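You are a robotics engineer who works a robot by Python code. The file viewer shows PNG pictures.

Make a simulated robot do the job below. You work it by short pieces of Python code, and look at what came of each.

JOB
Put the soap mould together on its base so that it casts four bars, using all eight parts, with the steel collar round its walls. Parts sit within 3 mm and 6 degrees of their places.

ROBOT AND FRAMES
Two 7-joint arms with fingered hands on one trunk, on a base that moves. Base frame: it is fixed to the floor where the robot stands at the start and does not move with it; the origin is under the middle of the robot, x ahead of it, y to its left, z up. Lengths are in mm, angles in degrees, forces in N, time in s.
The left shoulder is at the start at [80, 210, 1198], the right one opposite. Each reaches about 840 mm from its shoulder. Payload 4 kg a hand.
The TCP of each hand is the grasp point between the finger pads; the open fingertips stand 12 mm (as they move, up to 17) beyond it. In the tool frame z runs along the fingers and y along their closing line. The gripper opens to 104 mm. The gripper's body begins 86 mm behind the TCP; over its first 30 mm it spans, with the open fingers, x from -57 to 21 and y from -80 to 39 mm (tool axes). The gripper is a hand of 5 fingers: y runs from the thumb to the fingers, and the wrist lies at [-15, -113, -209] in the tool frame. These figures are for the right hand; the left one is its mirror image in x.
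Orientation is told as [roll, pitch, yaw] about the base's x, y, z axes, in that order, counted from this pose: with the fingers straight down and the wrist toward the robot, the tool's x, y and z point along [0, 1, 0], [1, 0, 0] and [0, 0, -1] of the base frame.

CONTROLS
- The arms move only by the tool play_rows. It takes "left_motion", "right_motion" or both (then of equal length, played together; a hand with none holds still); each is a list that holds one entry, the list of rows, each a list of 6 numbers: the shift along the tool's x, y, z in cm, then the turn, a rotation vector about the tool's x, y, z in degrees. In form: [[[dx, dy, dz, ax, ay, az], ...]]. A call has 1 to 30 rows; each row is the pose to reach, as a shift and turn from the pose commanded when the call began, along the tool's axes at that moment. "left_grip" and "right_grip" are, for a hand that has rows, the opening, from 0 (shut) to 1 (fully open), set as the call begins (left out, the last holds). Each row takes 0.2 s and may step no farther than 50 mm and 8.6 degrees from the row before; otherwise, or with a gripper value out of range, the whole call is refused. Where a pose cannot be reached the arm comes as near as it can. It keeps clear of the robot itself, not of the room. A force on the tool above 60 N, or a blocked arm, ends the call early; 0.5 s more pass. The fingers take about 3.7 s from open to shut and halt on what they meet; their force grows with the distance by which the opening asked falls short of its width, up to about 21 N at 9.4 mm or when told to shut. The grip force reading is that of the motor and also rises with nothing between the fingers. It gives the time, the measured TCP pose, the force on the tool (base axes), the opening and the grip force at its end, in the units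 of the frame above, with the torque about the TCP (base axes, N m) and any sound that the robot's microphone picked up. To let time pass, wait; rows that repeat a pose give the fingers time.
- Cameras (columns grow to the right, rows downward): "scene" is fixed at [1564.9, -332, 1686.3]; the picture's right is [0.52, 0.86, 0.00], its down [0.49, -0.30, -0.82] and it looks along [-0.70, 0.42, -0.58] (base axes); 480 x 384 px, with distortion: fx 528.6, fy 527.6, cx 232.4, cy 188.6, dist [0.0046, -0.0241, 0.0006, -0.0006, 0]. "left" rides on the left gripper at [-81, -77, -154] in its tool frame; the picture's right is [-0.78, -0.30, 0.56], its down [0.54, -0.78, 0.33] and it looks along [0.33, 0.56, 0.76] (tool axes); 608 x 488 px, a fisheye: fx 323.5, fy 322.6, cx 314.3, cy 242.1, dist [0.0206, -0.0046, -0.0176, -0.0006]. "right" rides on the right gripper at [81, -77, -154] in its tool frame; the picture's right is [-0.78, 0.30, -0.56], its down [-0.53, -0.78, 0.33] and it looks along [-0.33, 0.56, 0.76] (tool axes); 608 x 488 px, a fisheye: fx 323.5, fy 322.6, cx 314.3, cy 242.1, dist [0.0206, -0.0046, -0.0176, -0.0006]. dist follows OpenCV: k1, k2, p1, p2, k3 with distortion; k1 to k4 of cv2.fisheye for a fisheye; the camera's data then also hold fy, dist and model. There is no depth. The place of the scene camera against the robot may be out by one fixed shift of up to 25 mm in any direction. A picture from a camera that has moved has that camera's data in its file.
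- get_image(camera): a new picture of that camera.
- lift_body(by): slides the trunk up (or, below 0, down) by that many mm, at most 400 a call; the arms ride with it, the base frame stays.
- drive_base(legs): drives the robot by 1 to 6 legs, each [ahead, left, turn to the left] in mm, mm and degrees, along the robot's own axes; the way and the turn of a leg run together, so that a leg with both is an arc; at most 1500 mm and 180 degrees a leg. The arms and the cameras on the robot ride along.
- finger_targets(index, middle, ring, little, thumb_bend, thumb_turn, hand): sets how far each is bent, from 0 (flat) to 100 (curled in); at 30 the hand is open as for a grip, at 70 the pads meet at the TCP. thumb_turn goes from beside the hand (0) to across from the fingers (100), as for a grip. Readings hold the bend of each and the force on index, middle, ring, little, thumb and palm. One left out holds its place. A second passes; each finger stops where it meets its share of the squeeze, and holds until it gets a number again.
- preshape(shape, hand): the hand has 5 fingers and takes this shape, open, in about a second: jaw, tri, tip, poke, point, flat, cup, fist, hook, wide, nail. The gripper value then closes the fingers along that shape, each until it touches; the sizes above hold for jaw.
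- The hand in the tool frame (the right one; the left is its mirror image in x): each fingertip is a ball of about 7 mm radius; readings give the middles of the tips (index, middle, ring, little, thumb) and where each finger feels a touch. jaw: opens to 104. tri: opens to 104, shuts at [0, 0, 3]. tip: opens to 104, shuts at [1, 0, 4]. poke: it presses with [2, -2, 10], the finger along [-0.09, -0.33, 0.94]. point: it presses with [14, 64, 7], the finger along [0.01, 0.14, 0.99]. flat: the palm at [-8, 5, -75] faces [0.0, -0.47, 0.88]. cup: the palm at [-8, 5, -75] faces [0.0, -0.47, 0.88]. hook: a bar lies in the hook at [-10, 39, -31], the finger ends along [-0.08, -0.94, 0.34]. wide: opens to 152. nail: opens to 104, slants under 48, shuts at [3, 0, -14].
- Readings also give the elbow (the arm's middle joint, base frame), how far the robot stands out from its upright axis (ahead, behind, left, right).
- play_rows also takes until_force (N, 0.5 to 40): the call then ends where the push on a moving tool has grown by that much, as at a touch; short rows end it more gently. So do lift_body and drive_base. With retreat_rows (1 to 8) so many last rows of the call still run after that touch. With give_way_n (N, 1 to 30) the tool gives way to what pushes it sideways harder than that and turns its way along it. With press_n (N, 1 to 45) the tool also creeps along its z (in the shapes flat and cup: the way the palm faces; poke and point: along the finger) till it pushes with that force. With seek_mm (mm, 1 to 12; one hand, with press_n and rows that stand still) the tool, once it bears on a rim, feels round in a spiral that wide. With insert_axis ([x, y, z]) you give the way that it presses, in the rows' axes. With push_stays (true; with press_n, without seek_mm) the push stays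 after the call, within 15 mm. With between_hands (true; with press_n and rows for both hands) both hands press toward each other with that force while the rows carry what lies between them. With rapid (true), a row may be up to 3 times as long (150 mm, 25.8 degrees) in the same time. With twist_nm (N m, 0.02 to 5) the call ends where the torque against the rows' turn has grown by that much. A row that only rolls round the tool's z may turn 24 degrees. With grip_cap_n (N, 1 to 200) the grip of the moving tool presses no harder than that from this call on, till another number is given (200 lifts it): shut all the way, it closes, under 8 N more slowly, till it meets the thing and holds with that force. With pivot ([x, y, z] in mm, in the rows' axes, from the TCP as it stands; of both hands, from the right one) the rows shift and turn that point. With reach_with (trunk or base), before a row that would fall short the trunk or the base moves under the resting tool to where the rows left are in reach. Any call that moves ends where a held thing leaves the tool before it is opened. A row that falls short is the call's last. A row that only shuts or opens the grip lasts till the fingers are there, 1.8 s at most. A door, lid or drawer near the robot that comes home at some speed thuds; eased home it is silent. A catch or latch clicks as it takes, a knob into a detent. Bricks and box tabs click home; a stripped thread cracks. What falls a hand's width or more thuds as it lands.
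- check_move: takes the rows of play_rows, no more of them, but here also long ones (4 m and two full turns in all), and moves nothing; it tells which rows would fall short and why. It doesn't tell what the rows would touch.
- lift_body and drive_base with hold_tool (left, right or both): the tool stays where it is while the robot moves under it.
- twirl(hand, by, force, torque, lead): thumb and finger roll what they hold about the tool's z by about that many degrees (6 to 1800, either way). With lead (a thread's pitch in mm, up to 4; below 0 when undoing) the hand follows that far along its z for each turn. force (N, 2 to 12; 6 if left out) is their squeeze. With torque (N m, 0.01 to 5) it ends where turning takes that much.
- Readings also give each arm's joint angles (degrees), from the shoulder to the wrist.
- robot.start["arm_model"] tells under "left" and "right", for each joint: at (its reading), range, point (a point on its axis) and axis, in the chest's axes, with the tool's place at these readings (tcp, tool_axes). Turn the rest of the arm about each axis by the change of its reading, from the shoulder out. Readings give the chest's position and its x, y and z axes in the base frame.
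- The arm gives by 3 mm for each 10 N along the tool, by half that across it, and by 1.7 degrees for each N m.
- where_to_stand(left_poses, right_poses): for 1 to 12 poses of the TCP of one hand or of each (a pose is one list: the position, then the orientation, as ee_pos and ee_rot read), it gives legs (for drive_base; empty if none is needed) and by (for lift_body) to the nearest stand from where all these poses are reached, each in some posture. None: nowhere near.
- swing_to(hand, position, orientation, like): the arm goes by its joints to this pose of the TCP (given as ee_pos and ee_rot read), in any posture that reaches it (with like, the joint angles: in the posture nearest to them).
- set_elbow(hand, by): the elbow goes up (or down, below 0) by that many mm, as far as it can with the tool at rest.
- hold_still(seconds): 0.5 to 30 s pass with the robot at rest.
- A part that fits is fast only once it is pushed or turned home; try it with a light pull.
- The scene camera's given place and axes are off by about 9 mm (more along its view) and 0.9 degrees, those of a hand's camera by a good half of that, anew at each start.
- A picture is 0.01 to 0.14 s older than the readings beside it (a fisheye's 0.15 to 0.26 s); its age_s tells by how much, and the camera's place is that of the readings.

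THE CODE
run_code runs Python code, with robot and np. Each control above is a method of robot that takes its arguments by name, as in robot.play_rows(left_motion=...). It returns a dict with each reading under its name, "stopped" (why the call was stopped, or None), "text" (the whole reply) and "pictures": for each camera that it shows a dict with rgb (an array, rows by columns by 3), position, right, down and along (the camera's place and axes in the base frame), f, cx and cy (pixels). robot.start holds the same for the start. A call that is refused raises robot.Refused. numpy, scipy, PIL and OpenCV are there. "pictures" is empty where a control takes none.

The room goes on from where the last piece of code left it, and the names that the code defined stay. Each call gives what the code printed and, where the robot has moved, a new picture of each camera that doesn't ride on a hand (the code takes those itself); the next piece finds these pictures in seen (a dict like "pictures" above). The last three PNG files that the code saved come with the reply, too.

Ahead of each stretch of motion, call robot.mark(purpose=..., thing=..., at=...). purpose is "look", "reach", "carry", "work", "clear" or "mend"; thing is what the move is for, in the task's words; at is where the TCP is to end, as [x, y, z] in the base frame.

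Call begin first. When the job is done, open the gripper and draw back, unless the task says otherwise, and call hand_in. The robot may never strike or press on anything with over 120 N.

Request:
begin()

```text
The code runs in /workdir/runs/start0.
time: 0.0
left_ee_pos: [405.0, 395.0, 1179.3]
left_ee_rot: [-0.1, 0.1, -0.1]
left_wrist_force: [0.5, -0.4, 0.7]
left_torque: [0.0, 0.02, -0.01]
left_gripper_width: 103.5
left_finger_force: 0.1
left_shape: jaw
left_bend: [30.0, 30.0, 30.0, 30.0, 30.0, 97.0]
left_finger forces: [0.0, 0.0, 0.0, 0.1, 0.0, 0.0]
left_fingertips: [[-5.7, 58.3, 2.9], [10.9, 58.9, 3.7], [27.6, 60.5, 0.6], [43.5, 57.7, -19.1], [-0.1, -58.6, 1.6]]
left_joint angles: [71.2, 80.4, -30.0, 102.0, 74.5, -115.4, 13.8]
left_elbow: [166.8, 489.1, 1133.2]
right_ee_pos: [551.5, -56.1, 1127.8]
right_ee_rot: [-0.1, 0.2, 0.0]
right_wrist_force: [0.1, -0.3, -0.7]
right_torque: [-0.04, 0.03, 0.0]
right_gripper_width: 103.6
right_finger_force: 0.1
right_shape: jaw
right_bend: [30.0, 30.0, 30.0, 30.0, 30.0, 97.0]
right_finger forces: [0.0, 0.1, 0.0, 0.0, 0.0, 0.0]
right_fingertips: [[6.3, 58.9, 2.7], [-11.9, 59.2, 4.0], [-28.1, 59.4, 0.5], [-42.6, 56.6, -19.2], [0.0, -59.0, 2.7]]
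right_joint angles: [-31.7, 67.5, 14.4, 87.8, -29.0, -114.5, 0.2]
right_elbow: [305.3, -64.5, 1064.2]
trunk travel left (down, up): [-573.0, 267.0]
robot x, y, heading: [-1.0, 3.5, -0.2]
stands out: [627.0, 270.0, 559.0, 297.0]
chest position: [3.4, 1.9, 1198.0]
chest axes: [[1.0, 0.0, -0.0025], [0.0, 1.0, -0.0016], [0.0025, 0.0016, 1.0]]
at 0 s; pictures: scene
```

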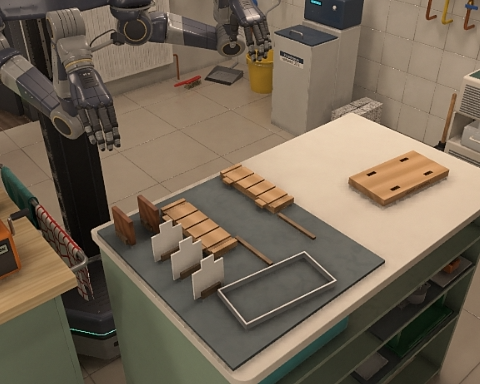

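```python
from PIL import Image
import cv2
print(robot.start.keys())
print(robot.start['arm_model'])
P={}
for c in ['scene','left','right']:
    r=robot.get_image(camera=c)
    p=r['pictures'][c]; P[c]=p
    print({k:v for k,v in p.items() if k!='rgb'})
im=Image.fromarray(P['scene']['rgb']); im.crop((80,130,480,384)).resize((1600,1016),Image.LANCZOS).save('s.png')
Image.fromarray(P['left']['rgb']).resize((1216,976),Image.LANCZOS).save('l.png')
Image.fromarray(P['right']['rgb']).resize((1216,976),Image.LANCZOS).save('r.png')
```

```text
dict_keys(['stopped', 'text', 'time', 'left_ee_pos', 'left_ee_rot', 'left_wrist_force', 'left_torque', 'left_gripper_width', 'left_finger_force', 'left_shape', 'left_bend', 'left_finger forces', 'left_fingertips', 'left_joint angles', 'left_elbow', 'right_ee_pos', 'right_ee_rot', 'right_wrist_force', 'right_torque', 'right_gripper_width', 'right_finger_force', 'right_shape', 'right_bend', 'right_finger forces', 'right_fingertips', 'right_joint angles', 'right_elbow', 'trunk travel left (down, up)', 'robot x, y, heading', 'stands out', 'chest position', 'chest axes', 'pictures', 'arm_model'])
{'left': {'at': [71.23, 80.35, -29.98, 101.97, 74.51, -115.37, 13.83], 'range': [[-107.0, 107.0], [-66.0, 124.0], [-147.0, 147.0], [2.0, 147.0], [-164.0, 164.0], [-115.0, 115.0], [-172.0, 172.0]], 'point': [[76.8, 208.0, 70.6], [77.0, 208.1, 0.6], [105.6, 292.2, -14.3], [162.0, 488.7, -66.1], [195.9, 449.7, 17.2], [285.8, 405.2, 194.9], [328.0, 405.3, 139.1]], 'axis': [[-0.0025, -0.0016, 1.0], [0.9468, -0.3218, 0.0019], [-0.3176, -0.9337, 0.1654], [0.7944, -0.3572, -0.4912], [-0.4406, 0.2178, -0.8709], [-0.1907, -0.9707, -0.1463], [-0.6039, -0.0015, 0.797]], 'slides': [False, False, False, False, False, False, False], 'tcp': [399.8, 390.6, -14.1], 'tool_axes':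 [[0.0002, 1.0, 0.002], [1.0, -0.0002, 0.0026], [0.0026, 0.002, -1.0]]}, 'right': {'at': [-31.73, 67.49, 14.4, 87.78, -29.03, -114.46, 0.17], 'range': [[-107.0, 107.0], [-66.0, 124.0], [-147.0, 147.0], [2.0, 147.0], [-164.0, 164.0], [-115.0, 115.0], [-172.0, 172.0]], 'point': [[76.8, -212.0, 70.0], [77.0, -211.9, 0.0], [147.8, -168.1, -34.3], [304.1, -65.6, -132.0], [334.3, -75.2, -39.2], [431.0, -75.0, 140.4], [473.4, -75.0, 84.7]], 'axis': [[0.0025, 0.0016, -1.0], [0.5259, -0.8505, 0.0], [0.7867, 0.4864, -0.3802], [0.429, -0.8735, -0.2301], [0.4741, 0.001, 0.8804], [0.0019, -1.0, 0.0001], [0.6051, 0.0011, -0.7962]], 'slides': [False, False, False, False, False, False, False], 'tcp': [545.3, -59.7, -68.3], 'tool_axes': [[0.0005, 1.0, 0.0017], [1.0, -0.0005, 0.0041], [0.0041, 0.0017, -1.0]]}}
{'position': array([1564.9, -332. , 1686.3]), 'right': array([0.5178, 0.8555, 0.    ]), 'down': array([ 0.4929, -0.2984, -0.8173]), 'along': array([-0.6992,  0.4233, -0.5762]), 'f': 528.6, 'cx': 232.4, 'cy': 188.6, 'fy': 527.6, 'dist': array([ 0.0046, -0.0241,  0.0006, -0.0006,  0.    ]), 'model': 'radial', 'age_s': 0.105}
{'position': array([ 328.5,  313.5, 1334.2]), 'right': array([-0.2968, -0.7766, -0.5557]), 'down': array([-0.7783,  0.5339, -0.3304]), 'along': array([ 0.5534,  0.3344, -0.7629]), 'f': 323.5, 'cx': 314.3, 'cy': 242.1, 'fy': 322.6, 'dist': array([ 0.0206, -0.0046, -0.0176, -0.0006]), 'model': 'fisheye', 'age_s': 0.19}
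{'position': array([ 473.2,   23.9, 1280.8]), 'right': array([ 0.2966, -0.7755,  0.5575]), 'down': array([-0.7772, -0.5352, -0.3311]), 'along': array([ 0.5551, -0.335 , -0.7614]), 'f': 323.5, 'cx': 314.3, 'cy': 242.1, 'fy': 322.6, 'dist': array([ 0.0206, -0.0046, -0.0176, -0.0006]), 'model': 'fisheye', 'age_s': 0.259}
at 0 s; pictures: s.png, l.png, r.png
```

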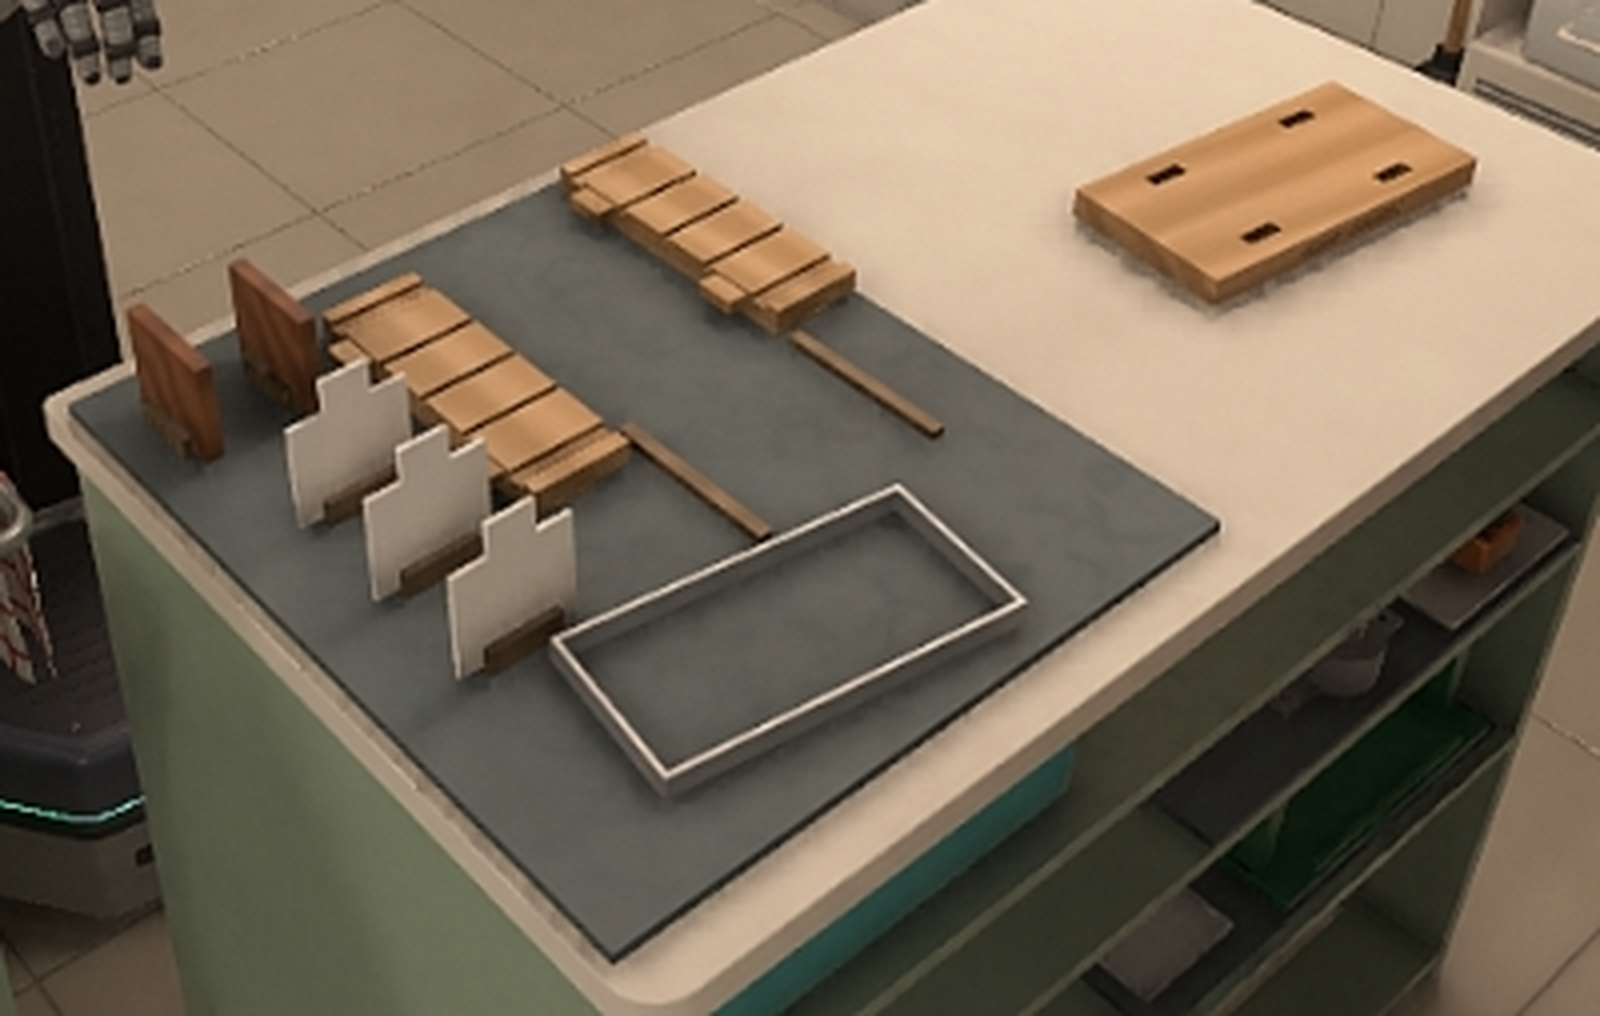

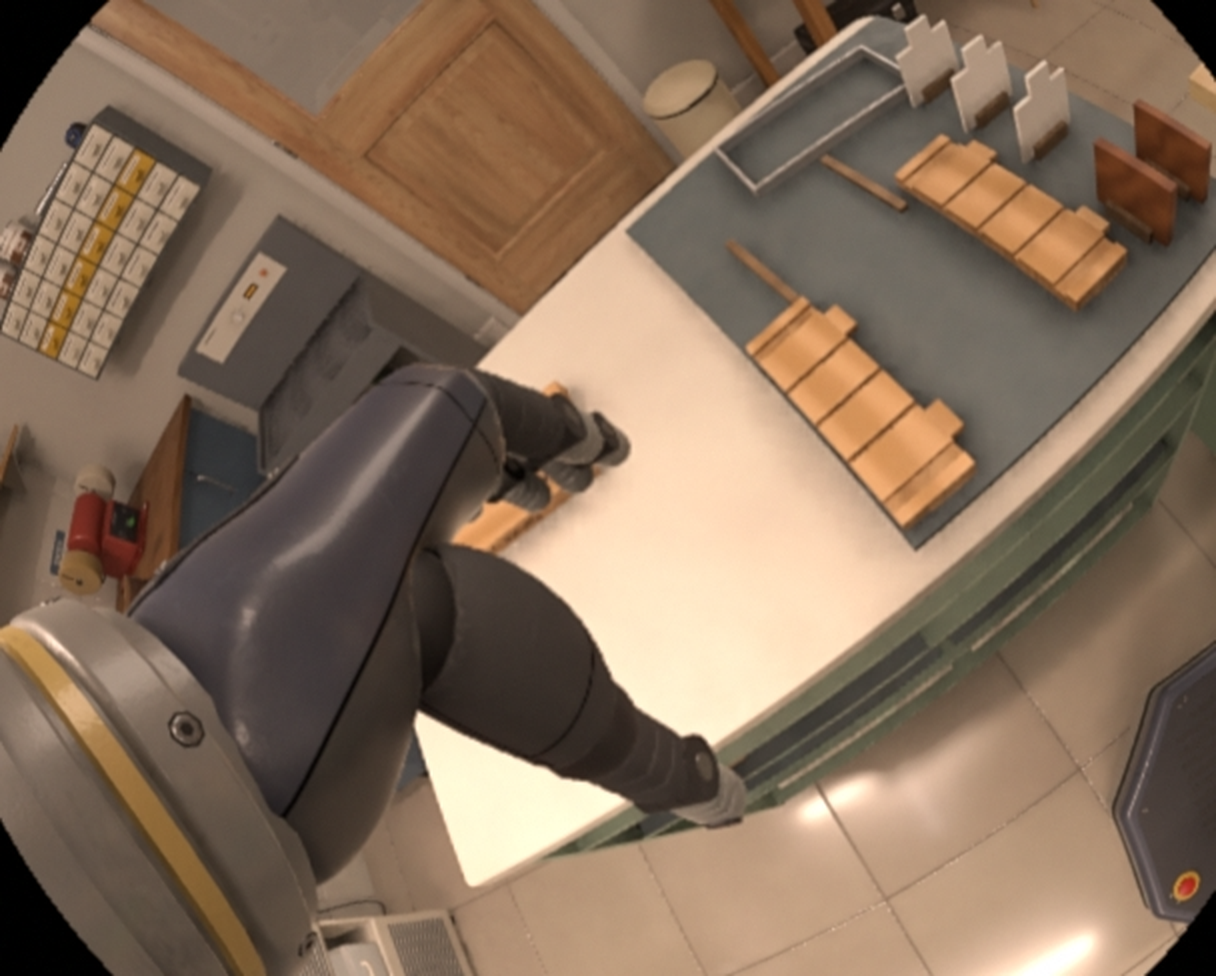

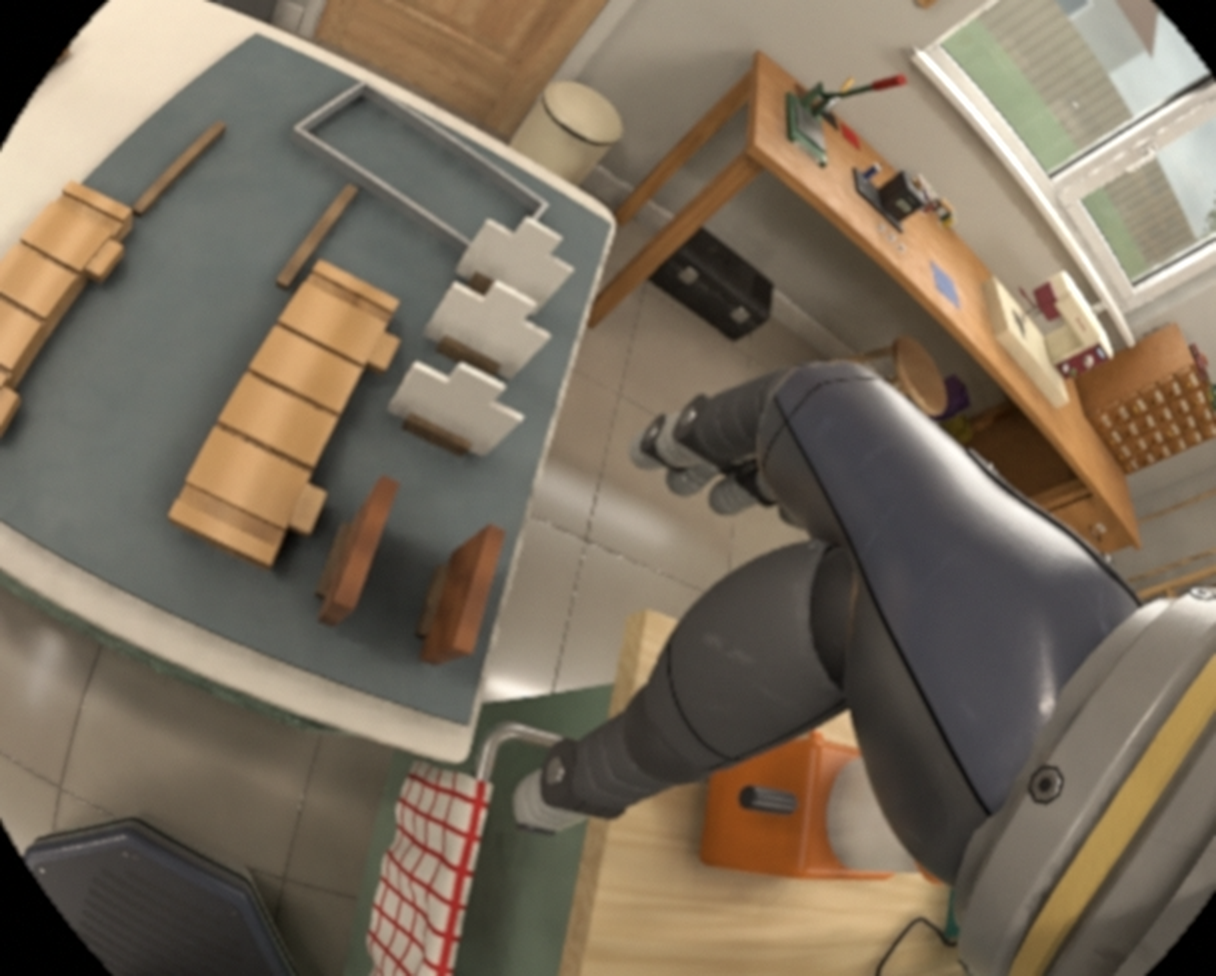

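```python
from scipy.spatial.transform import Rotation as Rot
from scipy.optimize import least_squares
from PIL import ImageDraw
import pickle
def camR(p):
    M=np.array([p['right'],p['down'],p['along']]).T
    u,s,vt=np.linalg.svd(M); return u@vt
def proj(p,X):
    X=np.atleast_2d(np.array(X,float)); c=(X-p['position'])@camR(p)
    d=p['dist']
    if p['model']=='fisheye':
        r=np.hypot(c[:,0],c[:,1]); th=np.arctan2(r,c[:,2])
        td=th*(1+d[0]*th**2+d[1]*th**4+d[2]*th**6+d[3]*th**8)
        s=td/np.maximum(r,1e-9); x=c[:,0]*s; y=c[:,1]*s
        bad=th>1.35; x=np.where(bad,x/np.maximum(np.abs(td),1e-6)*np.sign(td)*5,x); y=np.where(bad,y/np.maximum(np.abs(td),1e-6)*np.sign(td)*5,y)
    else:
        a=c[:,0]/c[:,2]; b=c[:,1]/c[:,2]; r2=a*a+b*b
        k=1+d[0]*r2+d[1]*r2**2+d[4]*r2**3
        x=a*k+2*d[2]*a*b+d[3]*(r2+2*a*a); y=b*k+d[2]*(r2+2*b*b)+2*d[3]*a*b
    return np.stack([p['f']*x+p['cx'],p['fy']*y+p['cy']],1)
def ray(p,uv):
    x=(uv[0]-p['cx'])/p['f']; y=(uv[1]-p['cy'])/p['fy']; d=p['dist']
    if p['model']=='fisheye':
        td=np.hypot(x,y); th=td
        for i in range(30):
            f=th*(1+d[0]*th**2+d[1]*th**4+d[2]*th**6+d[3]*th**8)-td
            th-=f/(1+3*d[0]*th**2+5*d[1]*th**4+7*d[2]*th**6+9*d[3]*th**8)
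        v=np.array([x/td*np.sin(th),y/td*np.sin(th),np.cos(th)])
    else:
        K=np.eye(3); q=cv2.undistortPoints(np.array([[[x,y]]]),K,np.array(d))[0,0]; v=np.array([q[0],q[1],1]); v/=np.linalg.norm(v)
    return camR(p)@v
def onz(p,uv,z):
    v=ray(p,uv); return p['position']+v*(z-p['position'][2])/v[2]
def tri(obs):
    A=np.zeros((3,3)); b=np.zeros(3)
    for p,uv in obs:
        v=ray(p,uv); M=np.eye(3)-np.outer(v,v); A+=M; b+=M@p['position']
    X=np.linalg.solve(A,b)
    return X,[np.round(proj(p,X)[0]-np.array(uv),1) for p,uv in obs]
def crop(p,box,s,name,pts=None,lines=None,grid=10):
    im=Image.fromarray(p['rgb'].astype(np.uint8)).crop(box); im=im.resize((im.width*s,im.height*s),Image.BICUBIC)
    dr=ImageDraw.Draw(im)
    T=lambda q:((q[0]+.5-box[0])*s,(q[1]+.5-box[1])*s)
    if grid:
        for u in range((box[0]//grid+1)*grid,box[2],grid):
            x=T((u,0))[0]; dr.line([(x,0),(x,8)],fill='yellow'); dr.text((x-8,10),str(u),fill='yellow')
            for v in range((box[1]//grid+1)*grid,box[3],grid):
                x,y=T((u,v)); dr.ellipse([x-1,y-1,x+1,y+1],fill='cyan')
        for v in range((box[1]//grid+1)*grid,box[3],grid):
            y=T((0,v))[1]; dr.line([(0,y),(8,y)],fill='yellow'); dr.text((10,y-5),str(v),fill='yellow')
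    if pts is not None:
        for q in proj(p,pts):
            x,y=T(q); dr.ellipse([x-3,y-3,x+3,y+3],outline='red')
    if lines is not None:
        for a,b in lines:
            L=proj(p,np.linspace(a,b,12)); dr.line([T(q) for q in L],fill=(0,255,0),width=1)
    im.save(name); return im
def snap(c,n=4):
    ps=[robot.get_image(camera=c) for i in range(n)]
    p=dict(ps[-1]['pictures'][c]); p['rgb']=np.clip(np.mean([q['pictures'][c]['rgb'] for q in ps],0)+.5,0,255).astype(np.uint8)
    p['cam']=c; p['rd']={k:v for k,v in ps[-1].items() if k not in('pictures','text')}
    return p
S0=snap('scene',8);L0=snap('left',6);R0=snap('right',6)
print(S0['rd'])
crop(S0,(100,150,330,335),7,'s.png');crop(R0,(0,10,320,380),4,'r.png');crop(L0,(300,0,608,290),5,'l.png')
```

```text
{'stopped': None, 'taken': ''}
at 0 s; pictures: s.png, r.png, l.png
```

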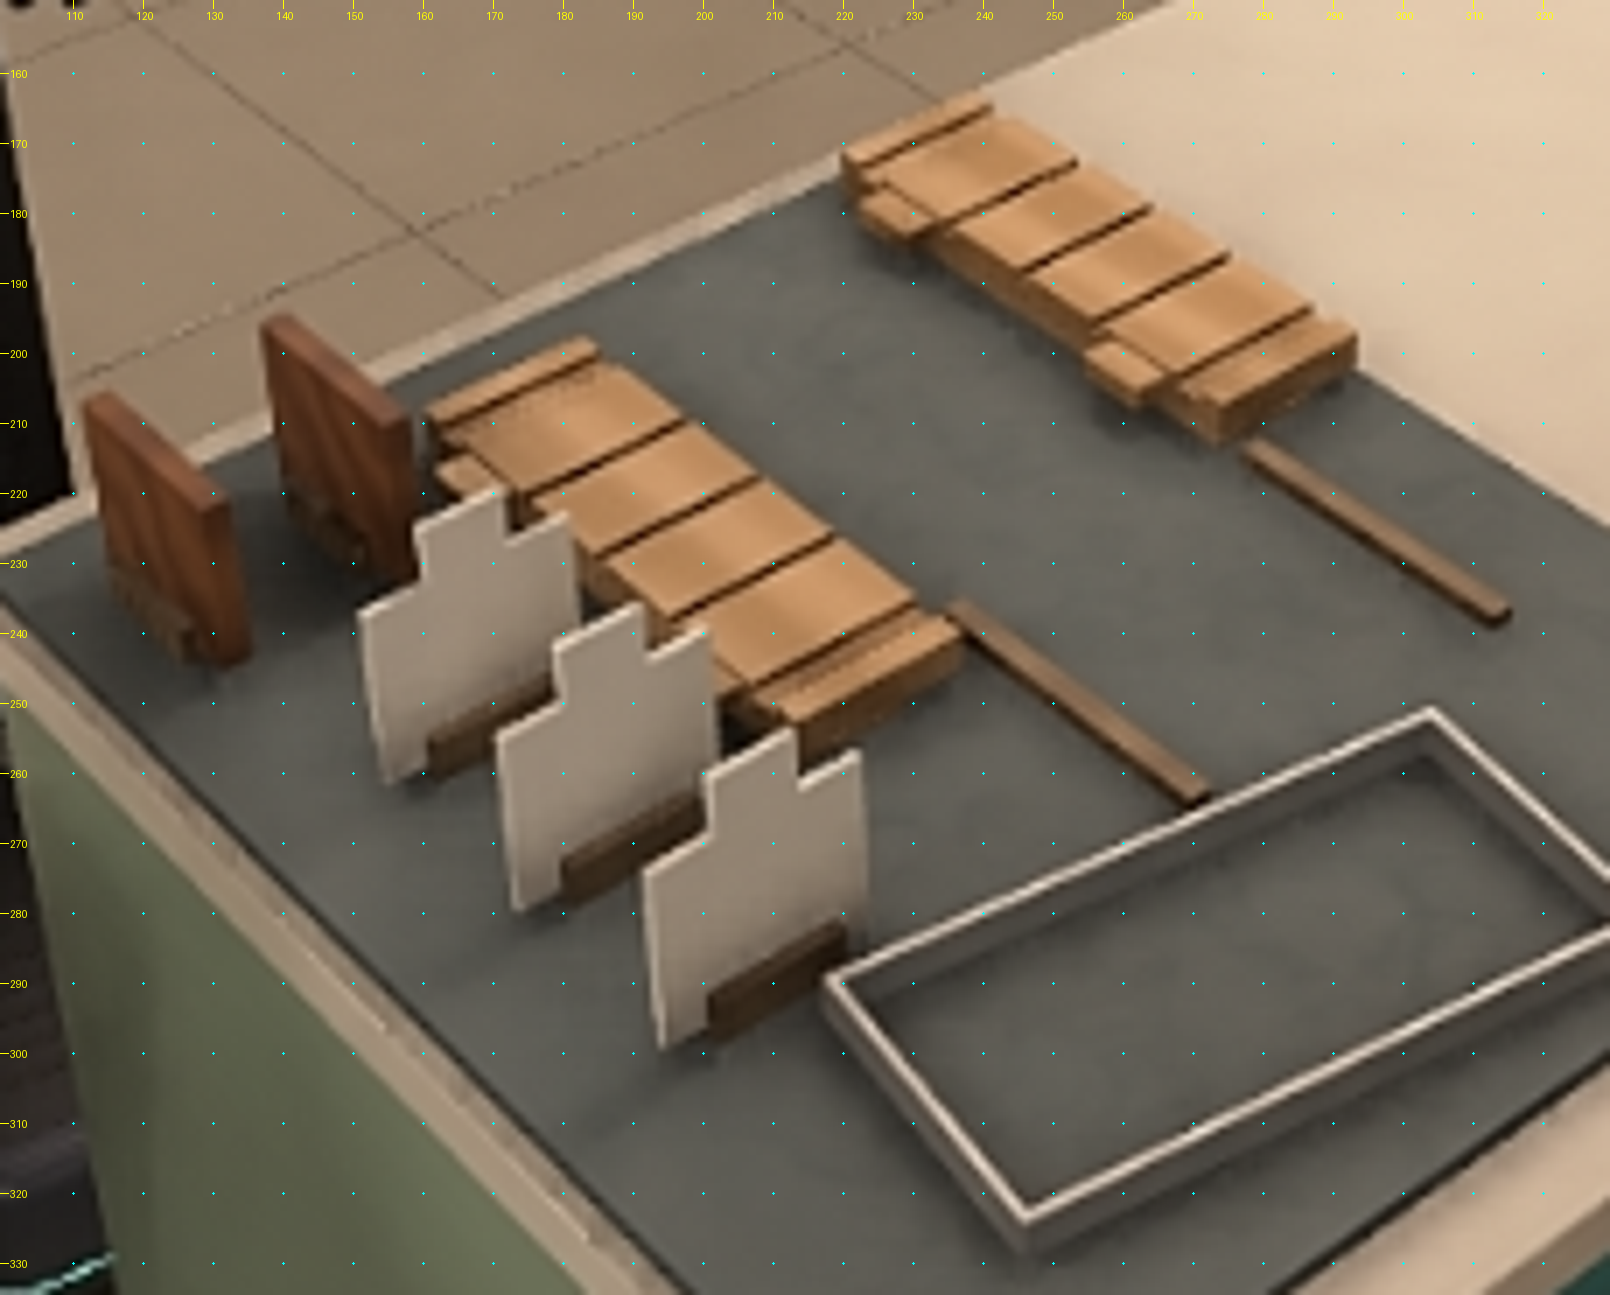

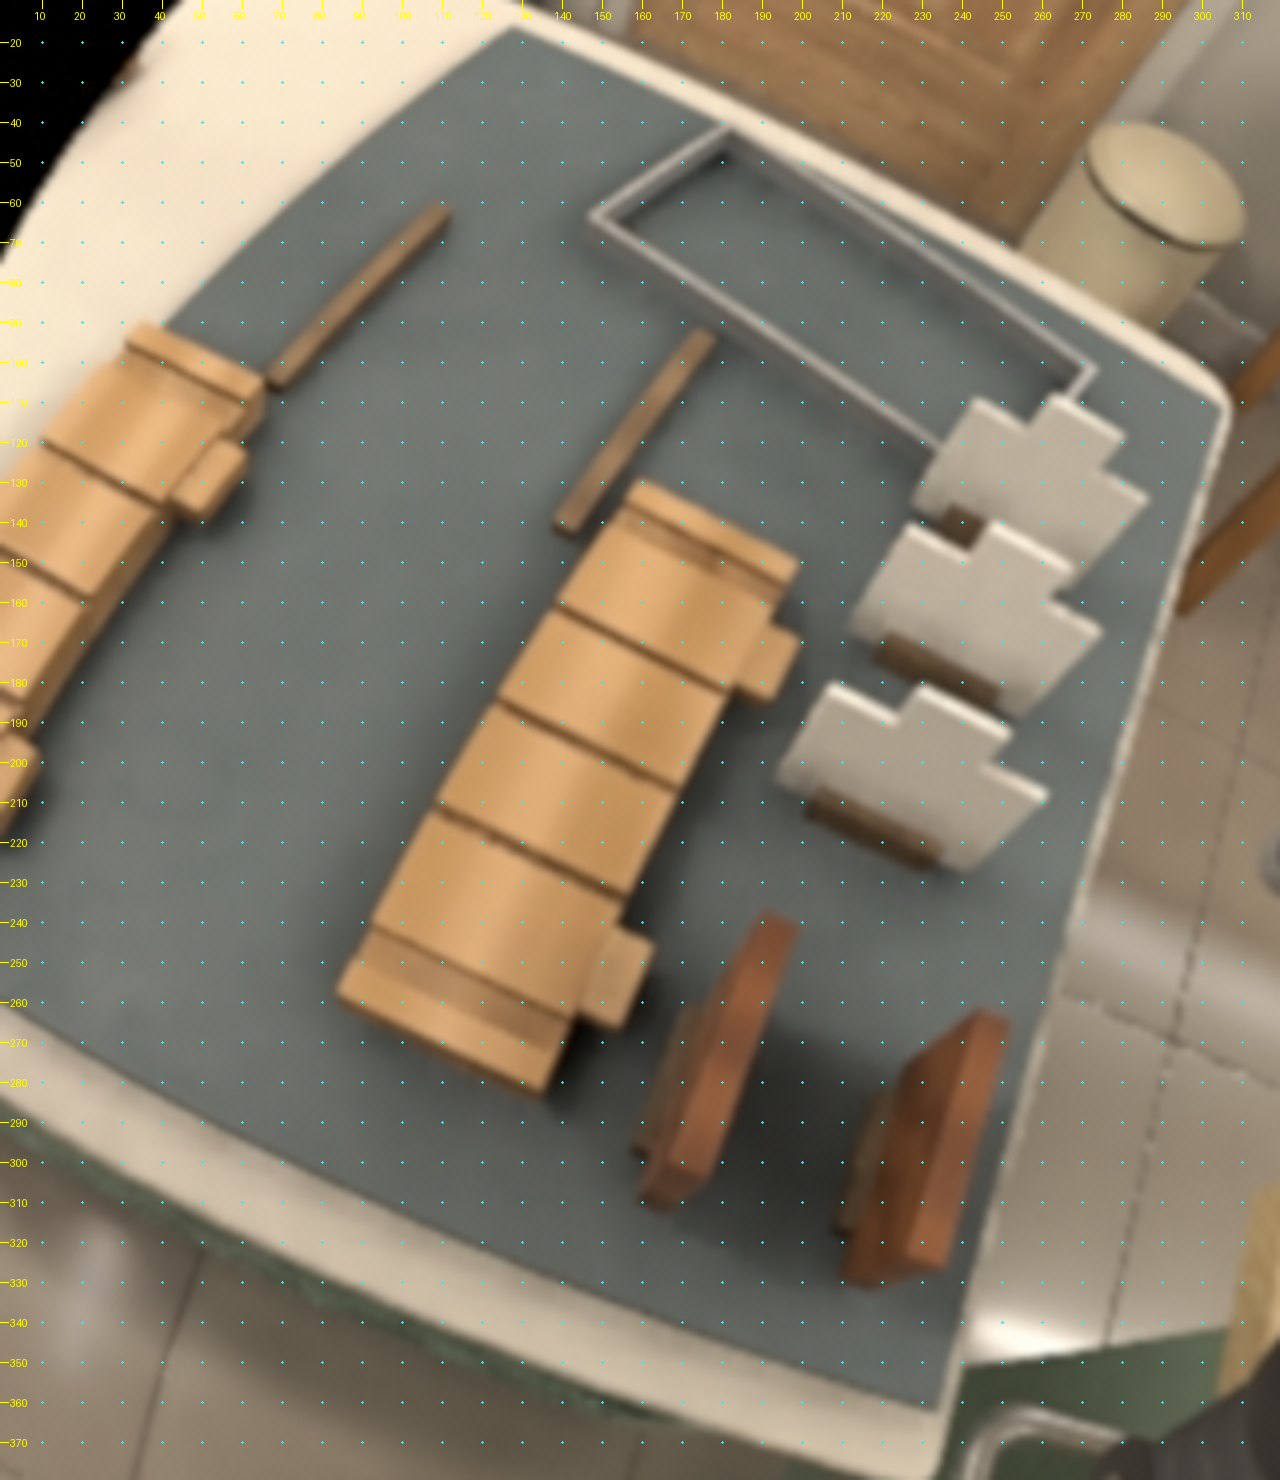

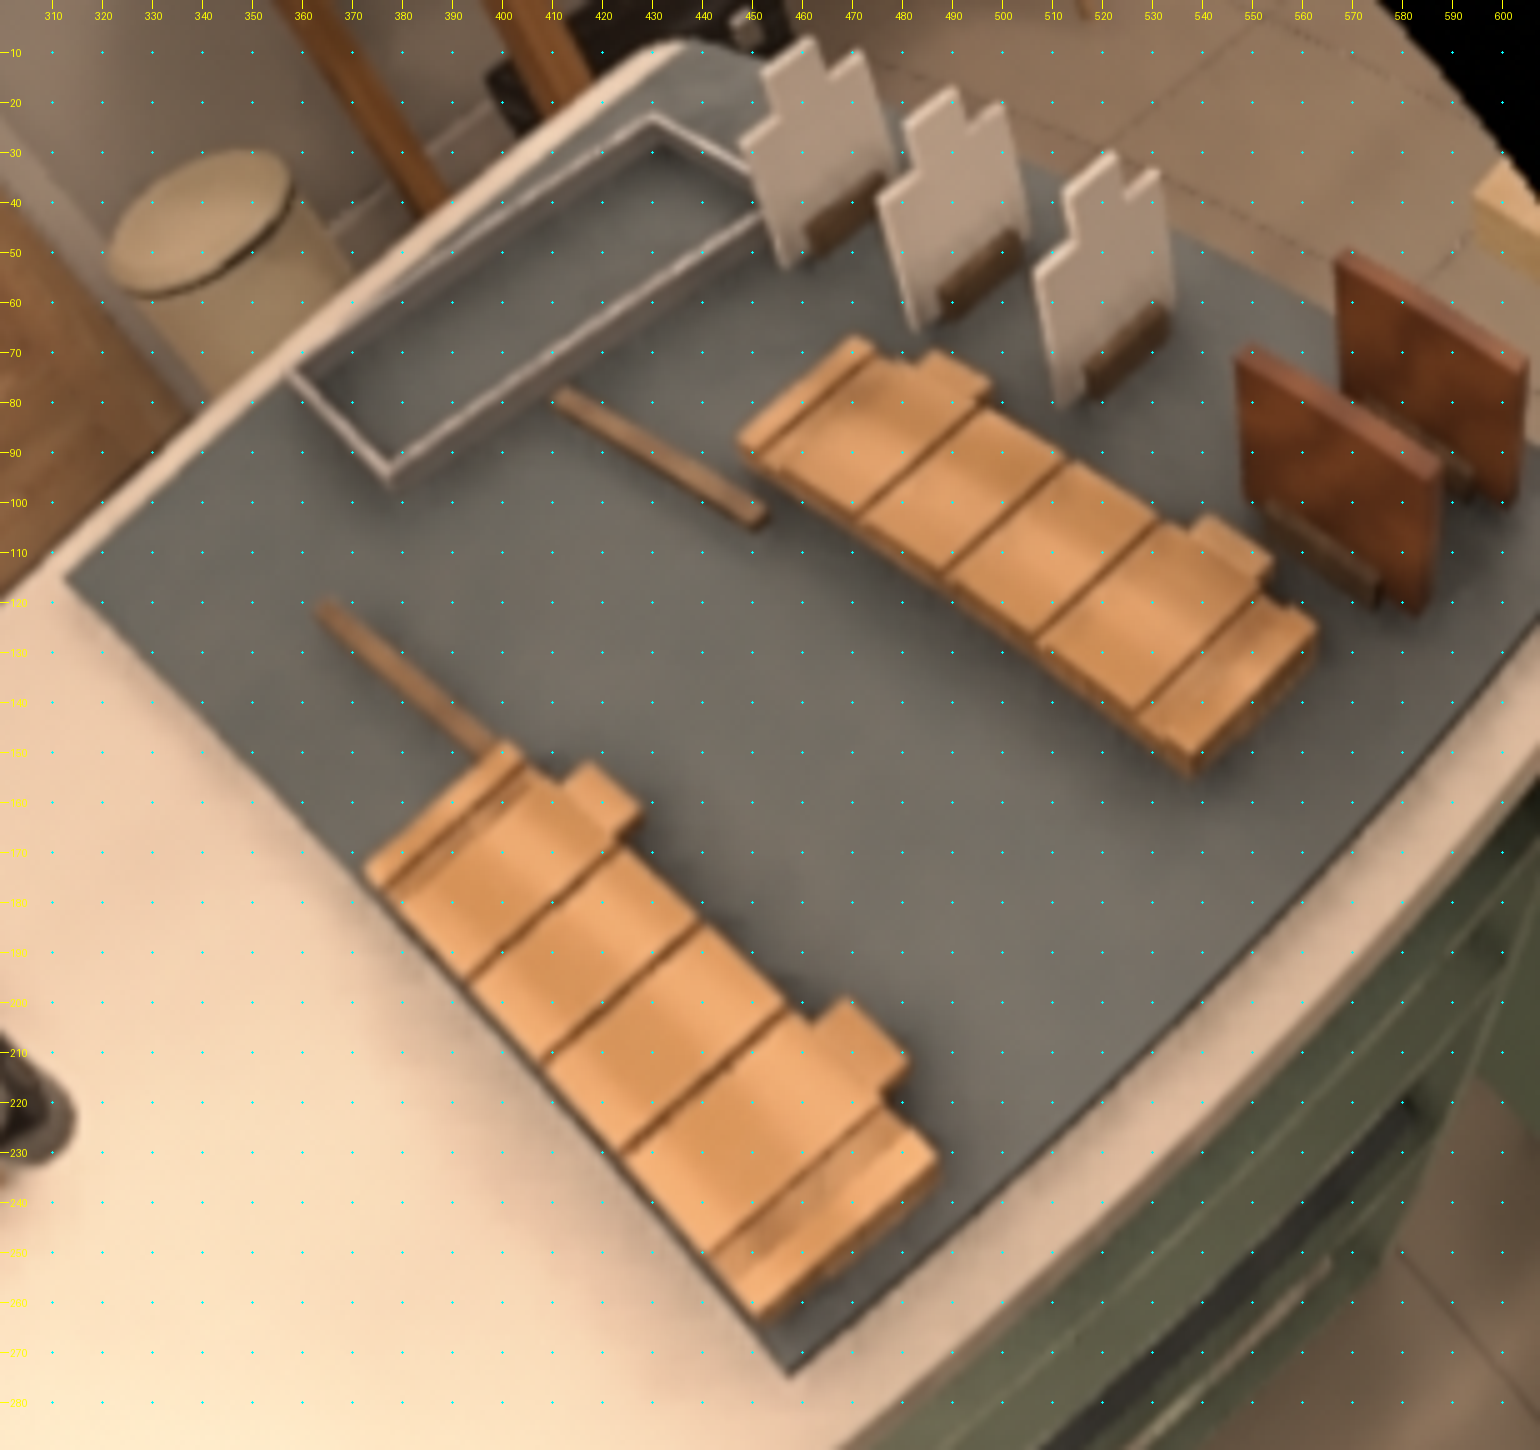

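```python
def cv(box,s,d): return {k:np.array([v[0]/s+box[0]-.5,v[1]/s+box[1]-.5]) for k,v in d.items()}
oS=cv((100,150),7,dict(cA=(832,981),cB=(1431,711),cD=(1026,1219),d1tm=(417,524),d1tp=(500,486),d1sm=(360,612),d1sp=(567,514),d2tm=(556,643),d2tp=(640,604),d2sm=(499,735),d2sp=(706,627),d3tm=(707,771),d3tp=(794,729),d3sm=(646,872),d3sp=(859,750),Anp=(586,337),Anm=(425,408),Afp=(962,627),Bnm=(841,150),Bnp=(978,92),Bfp=(1356,335),Bfm=(1221,406)))
oS.update(cv((80,130),4,dict(cC=(1022,600),mfp=(1220,524),mfm=(613,958),mnm=(70,407))))
oR=cv((0,10),4,dict(cB=(594,216),cC=(730,127),cD=(1093,369),d1tp=(922,686),d1tm=(1010,733),d1sp=(832,685),d1sm=(1047,794),d2tp=(992,524),d2tm=(1073,567),d2sp=(910,525),d2sm=(1101,631),d3tp=(1055,396),d3tm=(1125,435),d3sp=(977,399),d3sm=(1147,497),Anp=(336,992),Anm=(541,1092),Afp=(640,479),Afm=(799,563),Bfp=(143,321),Bfm=(263,381),mfp=(513,27),mnm=(937,1411)))
oL=cv((300,0),5,dict(cB=(387,472),cC=(289,373),cD=(654,117),d1tp=(1066,193),d1tm=(1113,152),d1sp=(1036,271),d1sm=(1158,170),d2tp=(906,124),d2tm=(954,88),d2sp=(880,200),d2sm=(1001,103),d3tp=(762,72),d3tm=(810,37),d3sp=(742,145),d3sm=(860,50),Anp=(1192,760),Anm=(1317,625),Afp=(738,436),Afm=(857,336),Bnp=(760,1316),Bnm=(938,1157),Bfp=(364,867),Bfm=(506,740),mfp=(63,578),mnp=(790,1374)))
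views=[(S0,oS),(R0,oR),(L0,oL)]
def adj(p,d):
    q=dict(p); M=camR(p); q['position']=p['position']+M@d[:3]
    M=M@Rot.from_rotvec(np.radians(d[3:6])).as_matrix(); q['right'],q['down'],q['along']=M.T; return q
names=sorted({k for p,o in views for k in o if sum(k in oo for _,oo in views)>1})
X0={k:tri([(p,o[k]) for p,o in views if k in o]) for k in names}
for k in names: print(k,X0[k][0].round(1),X0[k][1])
ci={'scene':0,'right':1,'left':2}
sig=np.array([[10,10,14,.6,.6,.6],[3,3,4,.33,.33,.33],[3,3,4,.33,.33,.33]])
groups=[['cB','cC','cD'],[k for k in names if k[0]=='d' and k[2]=='t'],[k for k in names if k[0]=='d' and k[2]=='s'],[k for k in names if k[0] in 'AB'],['mfp','mnm']]
def res(x):
    D=x[:18].reshape(3,6); X=dict(zip(names,x[18:].reshape(-1,3))); r=[(D/sig).ravel()]
    for p,o in views:
        q=adj(p,D[ci[p['cam']]]); ks=[k for k in o if k in X]
        r.append(((proj(q,[X[k] for k in ks])-np.array([o[k] for k in ks]))/.5).ravel())
    for g in groups:
        z=np.array([X[k][2] for k in g]); r.append((z-z.mean())/.5)
    return np.concatenate(r)
s=least_squares(res,np.r_[np.zeros(18),np.ravel([X0[k][0] for k in names])],loss='soft_l1')
D=s.x[:18].reshape(3,6);print(D.round(2),np.std(s.fun)); X=dict(zip(names,s.x[18:].reshape(-1,3)))
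for k in names: print(k,X[k].round(1))
def C(p): return adj(p,D[ci[p['cam']]])
def ortho(p,xr,yr,z,s,name=None,grid=20):
    # picture: up = +x, left = +y
    xs=np.arange(xr[1],xr[0],-1/s); ys=np.arange(yr[1],yr[0],-1/s)
    G=np.stack(np.meshgrid(xs,ys,indexing='ij'),-1); G=np.concatenate([G,np.full(G.shape[:2]+(1,),z)],-1)
    uv=proj(p,G.reshape(-1,3)).reshape(len(xs),len(ys),2).astype(np.float32)
    a=cv2.remap(p['rgb'],uv[...,0],uv[...,1],cv2.INTER_CUBIC); im=Image.fromarray(a); dr=ImageDraw.Draw(im)
    if grid:
        for x in range(int(np.ceil(xr[0]/grid))*grid,int(xr[1]),grid):
            dr.text((2,(xr[1]-x)*s-5),str(x),fill='yellow')
            for y in range(int(np.ceil(yr[0]/grid))*grid,int(yr[1]),grid):
                u,v=(yr[1]-y)*s,(xr[1]-x)*s; dr.ellipse([u-1,v-1,u+1,v+1],fill='cyan')
        for y in range(int(np.ceil(yr[0]/grid))*grid,int(yr[1]),grid): dr.text(((yr[1]-y)*s-8,2),str(y),fill='yellow')
    if name: im.save(name)
    return im
crop(S0,(335,135,465,220),11,'s.png')
```

```text
Afm [770.7  78.1 900.6] [array([ 0.3, -0.9]), array([0.6, 0.5])]
Afp [773.  148.9 889.8] [array([-4. ,  0.4]), array([ 1.4, -2.5]), array([-3.1,  2.5])]
Anm [566.8  49.8 888.7] [array([-4.1, -0.8]), array([ 0.5, -3.8]), array([-3.3,  2.8])]
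Anp [556.8 119.1 886.6] [array([-3.9, -0.4]), array([ 0.6, -2.9]), array([-4.1,  2.5])]
Bfm [716.1 294.1 886.7] [array([-3. ,  0.4]), array([ 2.2, -2.5]), array([-2.9,  2.7])]
Bfp [706.3 362.1 885.9] [array([-2.6,  0.5]), array([ 2.2, -2.2]), array([-2.7,  2.6])]
Bnm [501.8 261.3 887.4] [array([-2.9,  0.2]), array([-5.4,  0.6])]
Bnp [491.8 330.2 885.2] [array([-3. ,  0.6]), array([-5.9,  0.4])]
cB [882.3 260.3 882.8] [array([-3.5,  1.1]), array([ 1.5, -2.4]), array([-2.3,  2.2])]
cC [987.9 261.2 881.9] [array([-4. ,  1.7]), array([ 1.3, -2.5]), array([-2.1,  1.9])]
cD [989.6  36.9 883.8] [array([-4.6,  0.6]), array([ 1.2, -2.2]), array([-2. ,  2.2])]
d1sm [719.5 -36.8 942.3] [array([-4.1, -0.7]), array([ 0.2, -1.9]), array([-2.9,  2. ])]
d1sp [709.3  40.  941.3] [array([-3.8, -0.4]), array([ 1. , -2.5]), array([-3. ,  2.6])]
d1tm [715.5 -13.2 964.2] [array([-3.9, -0.5]), array([ 0.3, -2.5]), array([-2.5,  2.2])]
d1tp [711.4  17.  963.7] [array([-3.8, -0.4]), array([ 0.4, -2.3]), array([-2.9,  2.2])]
d2sm [793.4 -25.1 942.3] [array([-4.4, -0.4]), array([ 0.6, -2.3]), array([-2.6,  2.3])]
d2sp [782.6  51.4 941.6] [array([-3.8, -0.1]), array([ 1.1, -2.1]), array([-2.7,  2.3])]
d2tm [789.1  -2.  964.1] [array([-4. , -0.2]), array([ 0.4, -2.2]), array([-2.5,  2. ])]
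d2tp [785.1  28.1 963.3] [array([-4. , -0.3]), array([ 1.3, -2.3]), array([-2.7,  2.6])]
d3sm [867.9 -14.1 942.3] [array([-4.2, -0.2]), array([ 1.3, -2. ]), array([-2.4,  2.4])]
d3sp [855.9  62.9 941.6] [array([-4. ,  0.3]), array([ 1. , -2.1]), array([-2.6,  2.2])]
d3tm [862.7   9.4 964.8] [array([-4.1,  0.1]), array([ 0.7, -2.3]), array([-2.2,  2.1])]
d3tp [859.2  39.4 963.7] [array([-4.2,  0.2]), array([ 1.2, -2.6]), array([-2.3,  2.5])]
mfp [987.8 409.7 865. ] [array([-3.1,  1.5]), array([ 1.9, -2.2]), array([-1.7,  2.1])]
mnm [ 543.  -106.6  861.6] [array([-3.1, -0.3]), array([-3.8, -3.9])]
[[-0.83  5.99  5.87  0.57 -0.55  0.31]
 [ 0.72  0.97 -1.17  0.35  0.08  0.26]
 [-0.99 -0.15  1.54 -0.16 -0.09  0.02]] 0.3894836460576629
Afm [777.5  79.2 895. ]
Afp [767.6 147.1 895.2]
Anm [563.5  48.3 895. ]
Anp [553.4 116.9 894.7]
Bfm [709.6 290.3 894.9]
Bfp [699.5 357.2 894.9]
Bnm [495.3 257.9 895. ]
Bnp [484.6 325.  894.9]
cB [875.1 257.5 888.8]
cC [979.5 258.3 888.5]
cD [983.3  36.3 888.7]
d1sm [716.  -37.4 946.6]
d1sp [704.8  39.1 946.5]
d1tm [711.8 -14.1 968.4]
d1tp [707.4  16.1 968.3]
d2sm [789.1 -25.7 946.5]
d2sp [777.6  50.5 946.5]
d2tm [784.8  -2.8 968.4]
d2tp [780.   27.5 968.2]
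d3sm [862.9 -14.5 946.5]
d3sp [850.3  61.9 946.5]
d3tm [858.    8.6 968.5]
d3tp [853.7  38.6 968.2]
mfp [978.6 404.9 872. ]
mnm [ 540.6 -110.   872. ]
at 0 s; pictures: s.png
```

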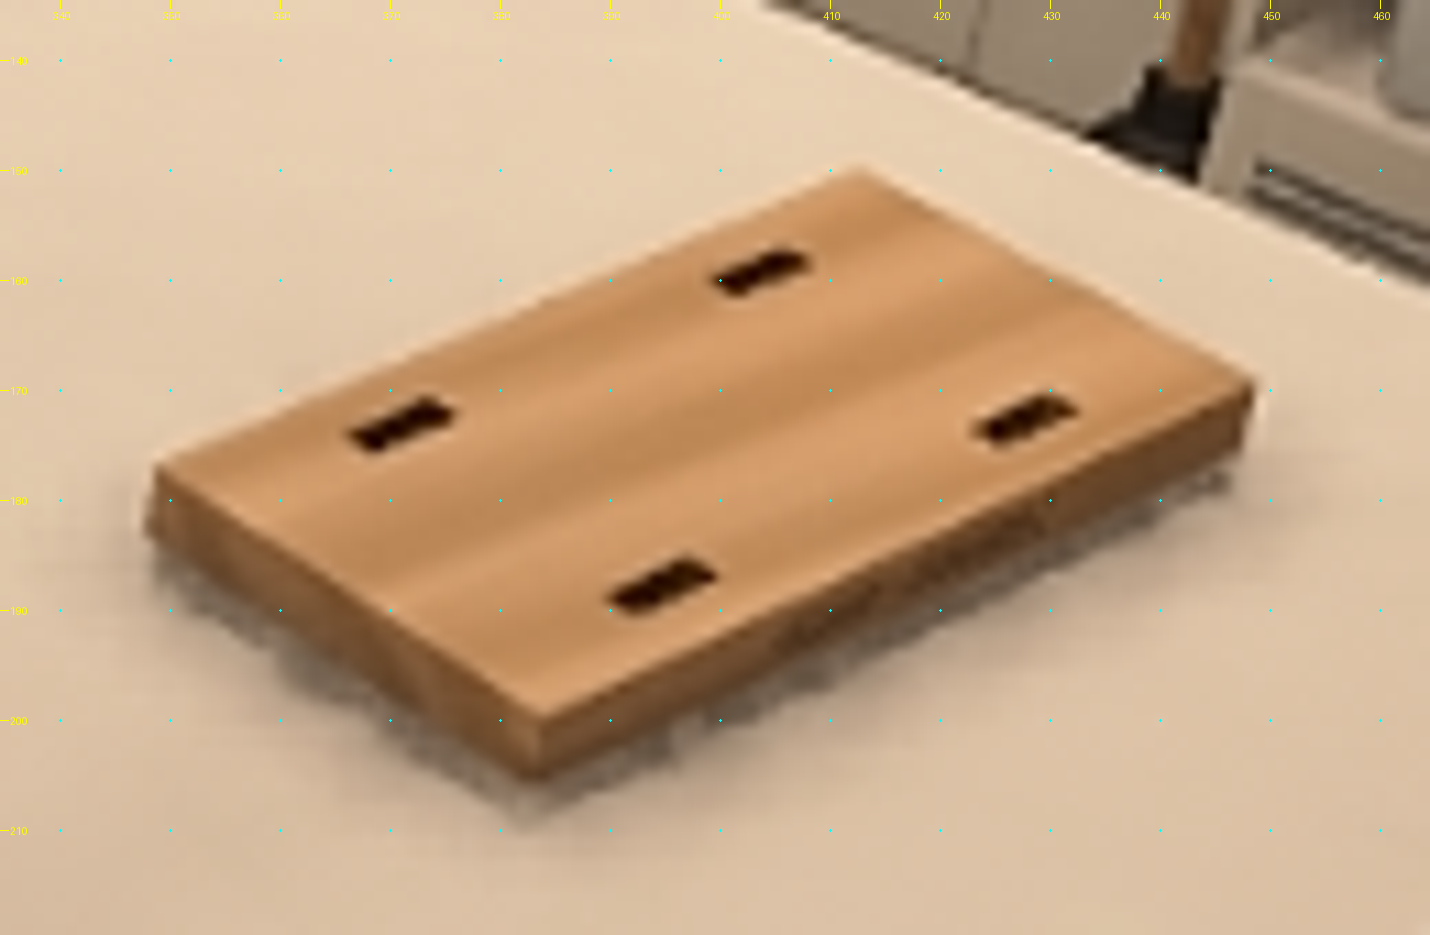

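```python
ob=cv((335,135),11,dict(nm=(157,466),np_=(859,164),fp=(1256,381),fm=(540,718),h1=(401,425),h2=(760,272),h3=(663,586),h4=(1025,420)))
for z in (885,890,895):
    print(z,{k:onz(C(S0),v,z)[:2].round(1).tolist() for k,v in ob.items()})
print(tri([(C(S0),ob['fm']),(C(L0),(557/2-.5,382/2-.5))]))
ortho(C(R0),(470,1010),(-130,420),895,2.4,'r.png');ortho(C(L0),(470,1010),(-130,420),895,2.4,'l.png');ortho(C(S0),(400,1100),(-160,950),890,1.5,'s.png',grid=50)
```

```text
885 {'nm': [691.5, 549.6], 'np_': [677.7, 806.9], 'fp': [806.9, 810.4], 'fm': [819.3, 553.8], 'h1': [709.2, 613.6], 'h2': [703.6, 743.6], 'h3': [795.0, 617.3], 'h4': [789.1, 747.1]}
890 {'nm': [697.0, 544.0], 'np_': [683.3, 799.8], 'fp': [811.7, 803.2], 'fm': [824.0, 548.2], 'h1': [714.6, 607.7], 'h2': [709.0, 736.8], 'h3': [799.8, 611.3], 'h4': [794.0, 740.3]}
895 {'nm': [702.5, 538.5], 'np_': [688.8, 792.6], 'fp': [816.5, 796.0], 'fm': [828.7, 542.6], 'h1': [720.0, 601.7], 'h2': [714.4, 730.0], 'h3': [804.7, 605.3], 'h4': [798.9, 733.5]}
(array([821.81856198, 549.78901379, 887.23881815]), [array([-0.3,  0.3]), array([-0.5,  0. ])])
at 0 s; pictures: r.png, l.png, s.png
```

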